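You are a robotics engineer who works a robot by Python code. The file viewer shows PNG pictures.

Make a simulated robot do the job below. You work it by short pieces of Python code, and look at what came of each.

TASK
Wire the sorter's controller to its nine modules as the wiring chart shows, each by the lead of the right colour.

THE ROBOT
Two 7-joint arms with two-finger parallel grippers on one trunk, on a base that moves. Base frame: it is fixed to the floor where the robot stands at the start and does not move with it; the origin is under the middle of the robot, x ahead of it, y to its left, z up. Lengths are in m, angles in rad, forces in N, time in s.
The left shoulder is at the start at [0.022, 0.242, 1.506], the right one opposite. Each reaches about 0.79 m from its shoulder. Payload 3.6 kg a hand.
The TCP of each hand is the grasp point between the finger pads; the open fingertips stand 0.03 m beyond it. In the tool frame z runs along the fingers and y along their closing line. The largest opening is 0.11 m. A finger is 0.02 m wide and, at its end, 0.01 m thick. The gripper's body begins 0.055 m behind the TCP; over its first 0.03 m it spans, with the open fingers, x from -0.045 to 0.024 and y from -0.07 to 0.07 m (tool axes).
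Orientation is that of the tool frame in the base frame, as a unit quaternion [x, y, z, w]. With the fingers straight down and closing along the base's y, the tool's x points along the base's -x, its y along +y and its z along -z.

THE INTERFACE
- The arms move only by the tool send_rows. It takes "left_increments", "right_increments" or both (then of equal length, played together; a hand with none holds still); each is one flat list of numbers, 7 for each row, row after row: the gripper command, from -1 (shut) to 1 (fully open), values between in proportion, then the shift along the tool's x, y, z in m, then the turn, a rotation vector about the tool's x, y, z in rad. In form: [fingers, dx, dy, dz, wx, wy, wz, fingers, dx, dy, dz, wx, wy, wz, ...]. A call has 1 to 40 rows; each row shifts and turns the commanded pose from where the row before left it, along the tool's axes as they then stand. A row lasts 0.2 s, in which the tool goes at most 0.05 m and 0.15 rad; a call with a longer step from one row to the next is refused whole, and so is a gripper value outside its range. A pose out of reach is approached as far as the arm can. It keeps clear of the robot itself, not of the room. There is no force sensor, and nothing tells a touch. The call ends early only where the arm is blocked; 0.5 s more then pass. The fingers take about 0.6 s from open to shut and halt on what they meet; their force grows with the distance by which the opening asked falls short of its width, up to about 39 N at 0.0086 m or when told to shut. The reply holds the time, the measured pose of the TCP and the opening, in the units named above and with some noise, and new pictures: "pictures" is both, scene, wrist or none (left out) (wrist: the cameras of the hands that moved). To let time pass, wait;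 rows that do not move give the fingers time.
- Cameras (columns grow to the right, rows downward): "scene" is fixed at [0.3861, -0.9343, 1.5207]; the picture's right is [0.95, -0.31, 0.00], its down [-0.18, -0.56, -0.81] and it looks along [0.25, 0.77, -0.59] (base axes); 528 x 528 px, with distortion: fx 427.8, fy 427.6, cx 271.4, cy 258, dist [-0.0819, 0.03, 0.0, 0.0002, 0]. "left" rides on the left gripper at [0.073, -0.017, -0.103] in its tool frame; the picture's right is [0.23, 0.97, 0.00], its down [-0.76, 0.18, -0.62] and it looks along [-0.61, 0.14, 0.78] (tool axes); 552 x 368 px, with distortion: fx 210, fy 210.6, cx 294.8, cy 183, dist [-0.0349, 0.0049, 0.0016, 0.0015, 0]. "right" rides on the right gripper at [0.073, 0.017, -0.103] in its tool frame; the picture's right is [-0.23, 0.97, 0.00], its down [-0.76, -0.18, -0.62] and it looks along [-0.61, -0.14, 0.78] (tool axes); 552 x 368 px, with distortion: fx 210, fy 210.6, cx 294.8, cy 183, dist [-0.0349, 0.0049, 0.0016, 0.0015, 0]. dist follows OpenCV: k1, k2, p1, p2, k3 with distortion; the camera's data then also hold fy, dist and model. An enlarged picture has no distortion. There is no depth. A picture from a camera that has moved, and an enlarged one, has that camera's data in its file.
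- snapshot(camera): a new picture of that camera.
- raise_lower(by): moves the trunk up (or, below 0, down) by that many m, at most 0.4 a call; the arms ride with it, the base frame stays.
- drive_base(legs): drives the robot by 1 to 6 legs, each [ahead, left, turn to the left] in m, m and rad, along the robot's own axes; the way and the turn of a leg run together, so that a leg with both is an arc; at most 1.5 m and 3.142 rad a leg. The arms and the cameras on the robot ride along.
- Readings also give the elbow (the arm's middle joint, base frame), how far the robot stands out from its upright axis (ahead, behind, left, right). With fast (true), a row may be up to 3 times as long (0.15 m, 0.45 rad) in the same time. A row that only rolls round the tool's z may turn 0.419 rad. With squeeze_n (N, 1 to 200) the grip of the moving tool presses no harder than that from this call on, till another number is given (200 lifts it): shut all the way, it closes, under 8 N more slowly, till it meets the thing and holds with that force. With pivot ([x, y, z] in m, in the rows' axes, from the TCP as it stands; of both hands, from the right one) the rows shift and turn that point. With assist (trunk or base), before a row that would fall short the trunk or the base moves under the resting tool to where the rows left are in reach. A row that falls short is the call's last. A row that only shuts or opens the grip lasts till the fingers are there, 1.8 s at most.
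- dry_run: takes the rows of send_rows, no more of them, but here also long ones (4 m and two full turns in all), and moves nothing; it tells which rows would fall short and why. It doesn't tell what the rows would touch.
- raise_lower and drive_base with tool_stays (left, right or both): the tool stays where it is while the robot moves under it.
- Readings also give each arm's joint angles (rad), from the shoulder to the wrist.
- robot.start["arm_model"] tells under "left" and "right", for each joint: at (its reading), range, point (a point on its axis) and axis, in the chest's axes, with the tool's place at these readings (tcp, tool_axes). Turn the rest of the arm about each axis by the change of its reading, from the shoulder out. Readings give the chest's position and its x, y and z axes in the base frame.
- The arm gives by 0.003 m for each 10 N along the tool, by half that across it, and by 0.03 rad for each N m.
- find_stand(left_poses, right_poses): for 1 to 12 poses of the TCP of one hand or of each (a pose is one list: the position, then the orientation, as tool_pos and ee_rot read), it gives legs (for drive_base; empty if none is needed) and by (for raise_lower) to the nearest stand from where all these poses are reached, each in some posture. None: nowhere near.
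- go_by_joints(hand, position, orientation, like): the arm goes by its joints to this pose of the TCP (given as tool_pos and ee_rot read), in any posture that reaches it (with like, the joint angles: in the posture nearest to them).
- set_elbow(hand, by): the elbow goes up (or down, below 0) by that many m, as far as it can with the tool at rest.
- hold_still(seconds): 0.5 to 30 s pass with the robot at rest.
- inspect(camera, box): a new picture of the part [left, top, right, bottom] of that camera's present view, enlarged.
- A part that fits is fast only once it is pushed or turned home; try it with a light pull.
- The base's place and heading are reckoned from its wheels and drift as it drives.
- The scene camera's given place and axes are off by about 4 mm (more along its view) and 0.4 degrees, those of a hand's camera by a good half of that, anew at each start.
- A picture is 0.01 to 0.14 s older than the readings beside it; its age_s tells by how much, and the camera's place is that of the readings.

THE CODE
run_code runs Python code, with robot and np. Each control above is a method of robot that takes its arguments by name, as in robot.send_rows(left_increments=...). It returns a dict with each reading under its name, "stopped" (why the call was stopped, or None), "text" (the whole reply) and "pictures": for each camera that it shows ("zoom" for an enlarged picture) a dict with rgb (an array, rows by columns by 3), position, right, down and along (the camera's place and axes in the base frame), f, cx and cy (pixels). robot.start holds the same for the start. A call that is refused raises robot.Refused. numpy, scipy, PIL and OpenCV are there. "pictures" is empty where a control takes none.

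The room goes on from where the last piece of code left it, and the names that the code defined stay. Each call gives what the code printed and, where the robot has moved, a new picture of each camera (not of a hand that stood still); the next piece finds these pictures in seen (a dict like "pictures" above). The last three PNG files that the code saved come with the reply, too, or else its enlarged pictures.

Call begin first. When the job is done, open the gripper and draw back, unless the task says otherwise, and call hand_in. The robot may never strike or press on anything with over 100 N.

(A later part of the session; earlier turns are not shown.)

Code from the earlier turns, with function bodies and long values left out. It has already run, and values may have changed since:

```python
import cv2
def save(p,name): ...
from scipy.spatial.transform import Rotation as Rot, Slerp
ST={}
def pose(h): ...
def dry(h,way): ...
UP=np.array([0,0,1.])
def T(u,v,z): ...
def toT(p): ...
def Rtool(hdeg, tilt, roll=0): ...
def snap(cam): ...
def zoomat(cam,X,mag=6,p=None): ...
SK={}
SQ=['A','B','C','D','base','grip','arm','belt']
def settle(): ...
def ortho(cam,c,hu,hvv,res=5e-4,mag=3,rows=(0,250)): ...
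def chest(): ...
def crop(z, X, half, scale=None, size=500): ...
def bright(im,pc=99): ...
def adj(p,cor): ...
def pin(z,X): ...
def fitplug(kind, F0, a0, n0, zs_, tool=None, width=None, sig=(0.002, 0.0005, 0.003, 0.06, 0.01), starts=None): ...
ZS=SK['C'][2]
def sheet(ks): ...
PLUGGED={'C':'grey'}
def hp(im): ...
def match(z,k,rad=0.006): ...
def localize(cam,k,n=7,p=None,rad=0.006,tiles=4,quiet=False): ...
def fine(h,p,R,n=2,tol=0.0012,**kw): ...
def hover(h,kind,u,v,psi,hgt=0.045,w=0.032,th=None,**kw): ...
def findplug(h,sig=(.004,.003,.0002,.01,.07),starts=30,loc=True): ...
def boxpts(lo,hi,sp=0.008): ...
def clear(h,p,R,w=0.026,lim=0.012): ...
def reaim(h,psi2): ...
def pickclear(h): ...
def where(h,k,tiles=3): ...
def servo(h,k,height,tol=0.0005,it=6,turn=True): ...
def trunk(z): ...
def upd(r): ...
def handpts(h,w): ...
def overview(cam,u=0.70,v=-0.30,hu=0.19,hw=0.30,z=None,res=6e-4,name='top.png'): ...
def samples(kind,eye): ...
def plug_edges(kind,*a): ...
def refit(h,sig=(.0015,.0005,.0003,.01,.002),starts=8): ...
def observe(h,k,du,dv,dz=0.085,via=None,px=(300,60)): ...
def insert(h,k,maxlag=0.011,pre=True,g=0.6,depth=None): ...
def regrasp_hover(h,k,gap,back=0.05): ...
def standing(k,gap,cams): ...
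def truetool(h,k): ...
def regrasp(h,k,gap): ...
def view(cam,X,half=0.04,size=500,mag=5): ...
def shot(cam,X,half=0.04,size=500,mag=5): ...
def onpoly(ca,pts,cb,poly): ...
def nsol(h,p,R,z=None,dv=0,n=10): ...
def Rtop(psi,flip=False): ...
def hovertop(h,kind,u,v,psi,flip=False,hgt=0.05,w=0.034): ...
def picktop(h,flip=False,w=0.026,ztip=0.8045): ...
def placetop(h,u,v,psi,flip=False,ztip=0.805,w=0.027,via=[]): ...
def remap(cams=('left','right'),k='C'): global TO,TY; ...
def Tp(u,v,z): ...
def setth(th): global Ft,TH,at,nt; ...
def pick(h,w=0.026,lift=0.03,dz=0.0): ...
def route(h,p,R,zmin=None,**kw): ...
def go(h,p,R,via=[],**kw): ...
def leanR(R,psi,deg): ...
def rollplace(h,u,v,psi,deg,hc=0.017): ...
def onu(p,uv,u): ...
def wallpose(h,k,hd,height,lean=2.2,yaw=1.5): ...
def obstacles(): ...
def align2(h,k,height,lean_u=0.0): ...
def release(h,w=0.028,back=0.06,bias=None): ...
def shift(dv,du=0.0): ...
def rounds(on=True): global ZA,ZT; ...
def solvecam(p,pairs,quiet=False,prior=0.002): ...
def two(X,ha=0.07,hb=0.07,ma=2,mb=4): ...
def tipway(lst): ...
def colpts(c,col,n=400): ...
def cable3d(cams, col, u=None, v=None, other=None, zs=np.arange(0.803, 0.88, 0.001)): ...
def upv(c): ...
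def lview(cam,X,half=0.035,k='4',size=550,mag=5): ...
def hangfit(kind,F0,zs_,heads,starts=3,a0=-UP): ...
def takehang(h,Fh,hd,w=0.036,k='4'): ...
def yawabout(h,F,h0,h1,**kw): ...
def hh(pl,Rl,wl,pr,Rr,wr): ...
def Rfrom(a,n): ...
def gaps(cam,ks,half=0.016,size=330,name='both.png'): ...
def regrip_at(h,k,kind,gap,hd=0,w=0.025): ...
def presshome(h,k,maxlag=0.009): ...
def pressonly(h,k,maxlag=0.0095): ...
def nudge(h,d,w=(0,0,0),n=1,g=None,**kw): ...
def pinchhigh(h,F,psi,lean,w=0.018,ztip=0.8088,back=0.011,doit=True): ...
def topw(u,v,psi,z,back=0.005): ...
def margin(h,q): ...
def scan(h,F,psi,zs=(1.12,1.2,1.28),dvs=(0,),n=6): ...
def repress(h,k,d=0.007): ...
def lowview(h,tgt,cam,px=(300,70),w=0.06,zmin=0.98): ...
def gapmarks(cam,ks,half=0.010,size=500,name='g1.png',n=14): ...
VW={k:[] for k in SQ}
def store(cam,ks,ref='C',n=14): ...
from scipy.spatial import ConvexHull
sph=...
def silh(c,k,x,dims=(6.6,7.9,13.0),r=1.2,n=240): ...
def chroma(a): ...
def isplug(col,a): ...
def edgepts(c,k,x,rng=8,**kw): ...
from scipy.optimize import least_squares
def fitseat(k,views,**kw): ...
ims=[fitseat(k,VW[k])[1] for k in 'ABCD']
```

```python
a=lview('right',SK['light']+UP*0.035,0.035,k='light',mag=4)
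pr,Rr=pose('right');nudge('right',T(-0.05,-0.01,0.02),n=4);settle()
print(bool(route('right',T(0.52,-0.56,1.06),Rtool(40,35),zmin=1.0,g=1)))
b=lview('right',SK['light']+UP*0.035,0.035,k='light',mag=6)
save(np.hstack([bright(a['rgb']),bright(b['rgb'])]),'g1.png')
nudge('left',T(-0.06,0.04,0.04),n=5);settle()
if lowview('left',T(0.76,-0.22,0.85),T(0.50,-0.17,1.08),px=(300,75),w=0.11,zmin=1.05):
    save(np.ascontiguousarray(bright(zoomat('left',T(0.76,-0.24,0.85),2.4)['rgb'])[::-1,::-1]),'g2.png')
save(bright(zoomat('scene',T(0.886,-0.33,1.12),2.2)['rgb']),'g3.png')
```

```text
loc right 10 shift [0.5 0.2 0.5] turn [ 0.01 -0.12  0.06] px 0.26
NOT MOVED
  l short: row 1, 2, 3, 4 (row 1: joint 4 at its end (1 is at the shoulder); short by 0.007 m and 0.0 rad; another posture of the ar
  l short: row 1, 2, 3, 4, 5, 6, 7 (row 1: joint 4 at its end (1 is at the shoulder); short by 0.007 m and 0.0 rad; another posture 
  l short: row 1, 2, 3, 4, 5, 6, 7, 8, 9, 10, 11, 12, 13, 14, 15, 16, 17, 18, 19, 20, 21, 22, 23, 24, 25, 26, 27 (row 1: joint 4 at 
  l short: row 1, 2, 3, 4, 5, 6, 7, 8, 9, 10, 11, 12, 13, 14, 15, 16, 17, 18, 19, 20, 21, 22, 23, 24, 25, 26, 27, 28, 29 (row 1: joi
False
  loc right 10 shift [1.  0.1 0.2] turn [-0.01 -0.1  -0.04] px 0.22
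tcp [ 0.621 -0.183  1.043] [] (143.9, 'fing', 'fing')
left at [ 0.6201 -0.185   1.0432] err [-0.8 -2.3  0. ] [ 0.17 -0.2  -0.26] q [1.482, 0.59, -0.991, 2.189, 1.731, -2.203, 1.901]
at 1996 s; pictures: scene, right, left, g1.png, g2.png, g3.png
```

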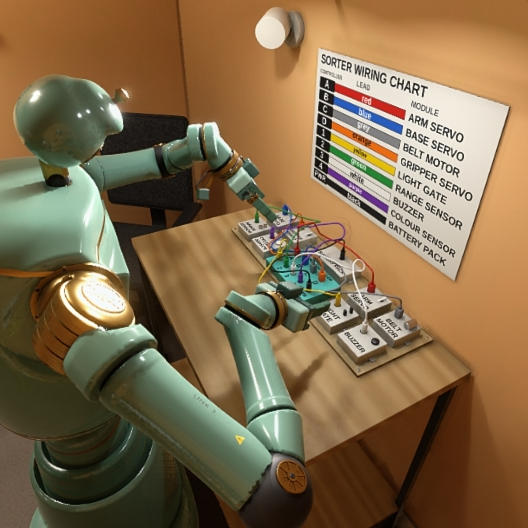

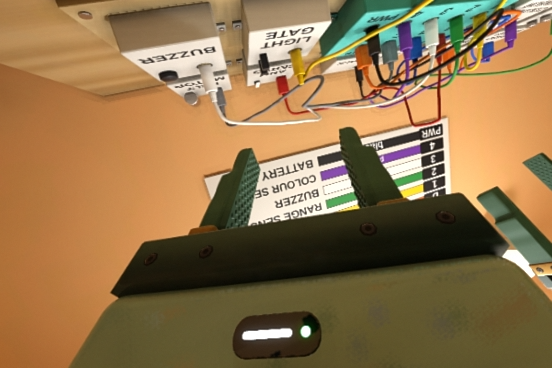

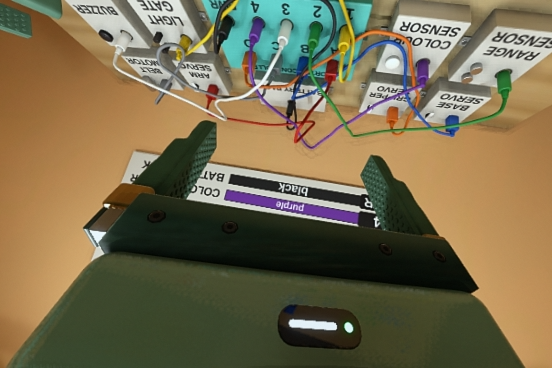

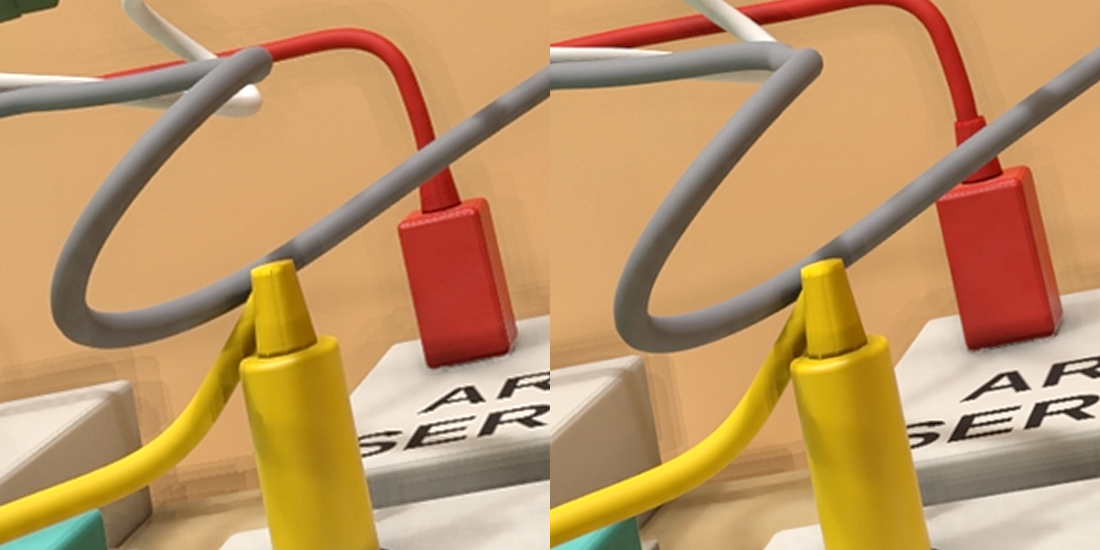

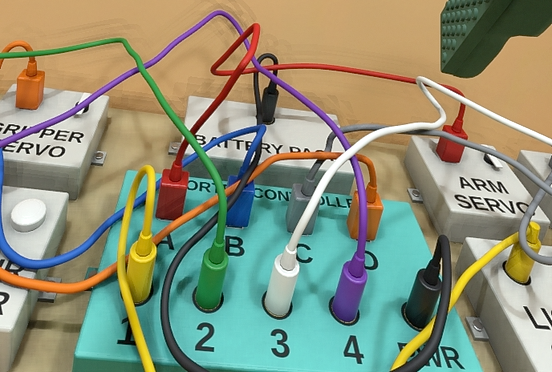

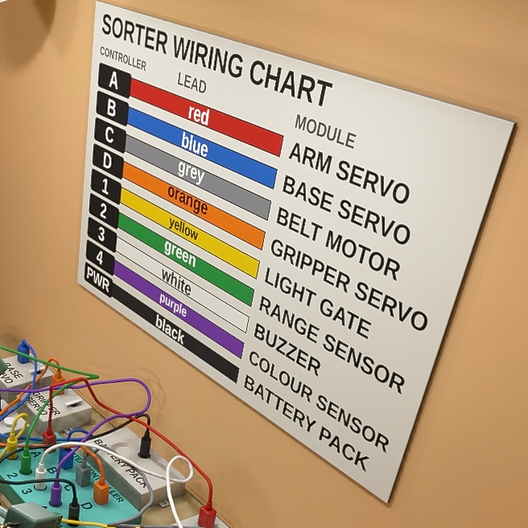

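```python
pl,Rl=pose('left');nudge('left',T(-0.02,0.12,0.04),n=6);settle()
pr,Rr=pose('right');print(toT(pr))
W=[(pr+T(0.01,-0.05,0.05),Rr),(pr+T(0.0,-0.10,0.10),Rr)]
t=dry('right',W);print(t)
if 'every row' in t:
    go('right',*W[-1],via=W[:-1],g=1,step=0.02);settle()
print(toT(pose('right')[0]),toT(pose('left')[0]))
r=upd(robot.raise_lower(by=0.12));print(r['stopped'],toT(pose('right')[0]),toT(pose('left')[0]),toT(chest()[0]))
```

```text
[ 0.5915 -0.4459  0.9477]
every row is in reach
right at [ 0.591  -0.5456  1.0495] err [-0.5  0.2  1.8] [-0.06 -0.02  0.09] q [1.328, 1.436, -1.101, 2.501, 0.885, -0.958, 1.318]
[ 0.59   -0.5456  1.0479] [ 0.5997 -0.0633  1.0857]
None [ 0.5929 -0.545   1.169 ] [ 0.6004 -0.0657  1.2033] [ 0.1413 -0.2825  1.249 ]
at 2002 s; pictures: scene, right, left
```

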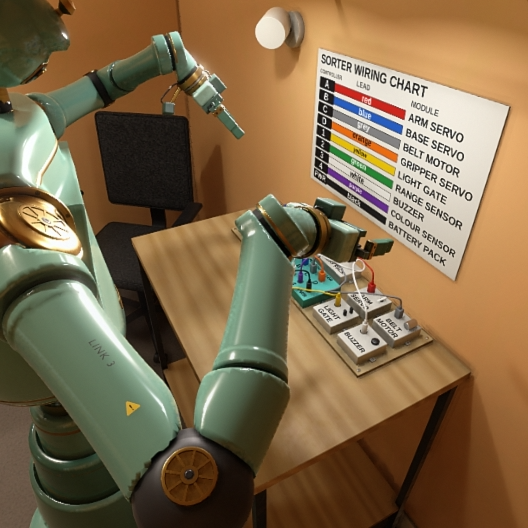

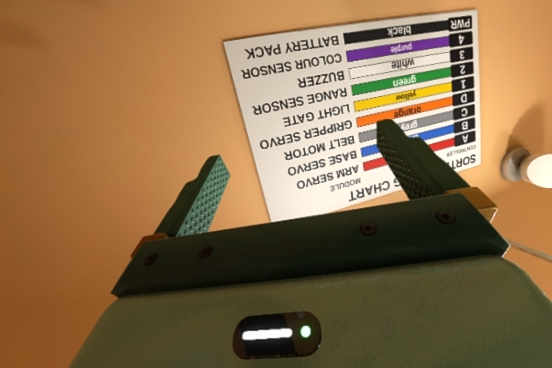

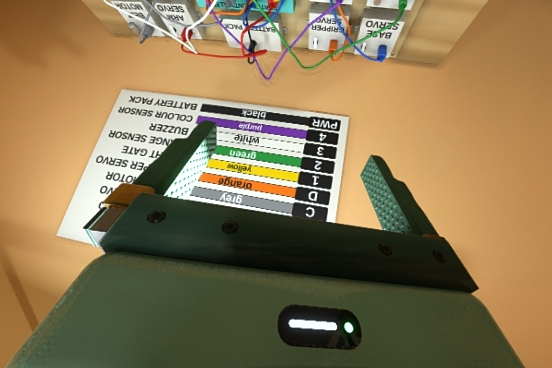

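```python
ok=lowview('left',T(0.76,-0.225,0.84),T(0.50,-0.20,1.24),px=(295,70),w=0.11,zmin=1.18)
robot.hold_still(seconds=5)
c=T(0.76,-0.225,ZS+0.01);im=ortho('left',c,0.15,0.36,5e-4,mag=3)
save(bright(im) if isinstance(im,np.ndarray) else bright(im['rgb']),'g1.png')
s0=robot.start['pictures']['scene']['rgb'];s1=snap('scene')['rgb']
save(cv2.resize(np.hstack([s0,s1]),None,fx=1.5,fy=1.5,interpolation=cv2.INTER_CUBIC),'g2.png')
print(ST['left_width'],ST['right_width'],toT(pose('left')[0]),toT(pose('right')[0]))
```

```text
tcp [ 0.608 -0.197  1.173] [] (204.0, 'fing', 'fing')
left at [ 0.6077 -0.1947  1.1746] err [-1.1  2.6  1.6] [-0.02  0.28 -0.03] q [1.768, 0.543, -1.358, 1.857, 2.026, -1.997, 1.873]
0.11 0.11 [ 0.6077 -0.195   1.1747] [ 0.5916 -0.5451  1.169 ]
at 2010 s; pictures: scene, left, g1.png, g2.png
```

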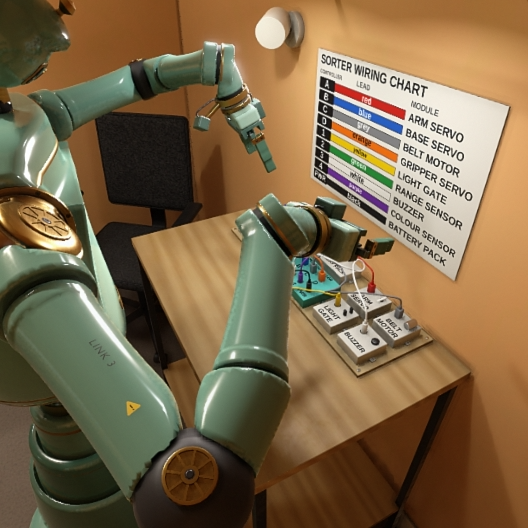

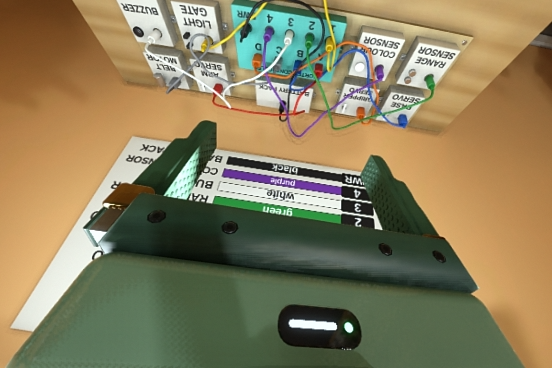

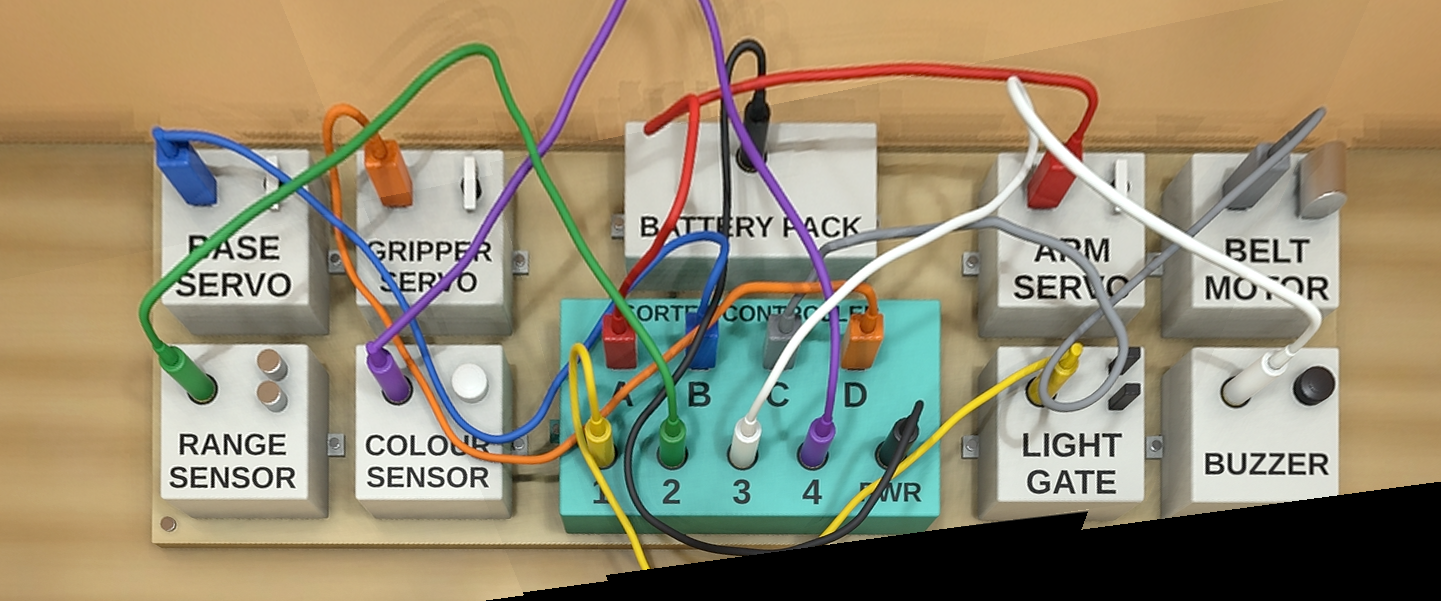

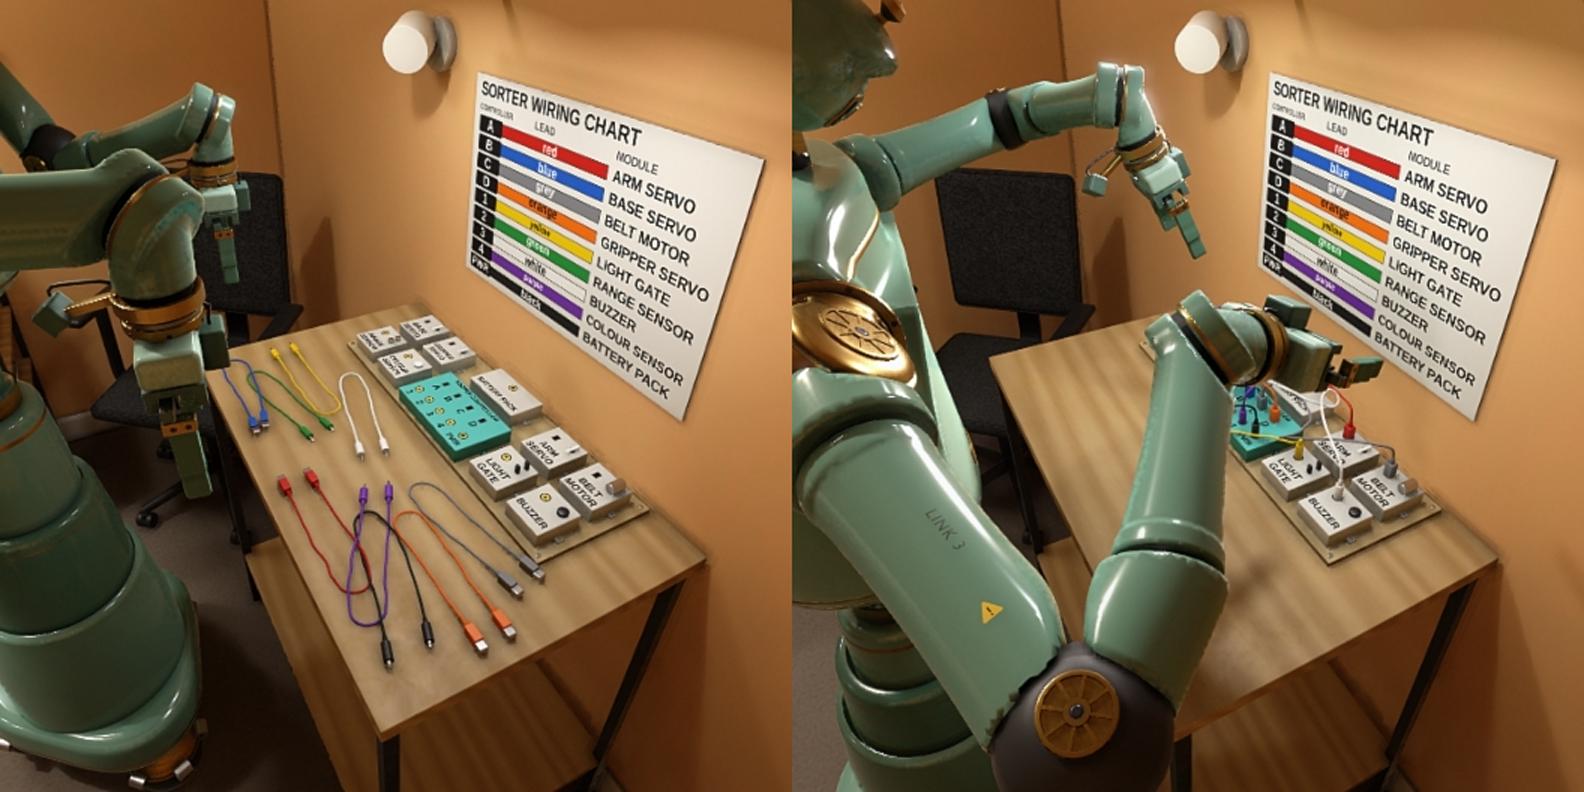

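Request:
hand_in()

```text
Handed in.
```

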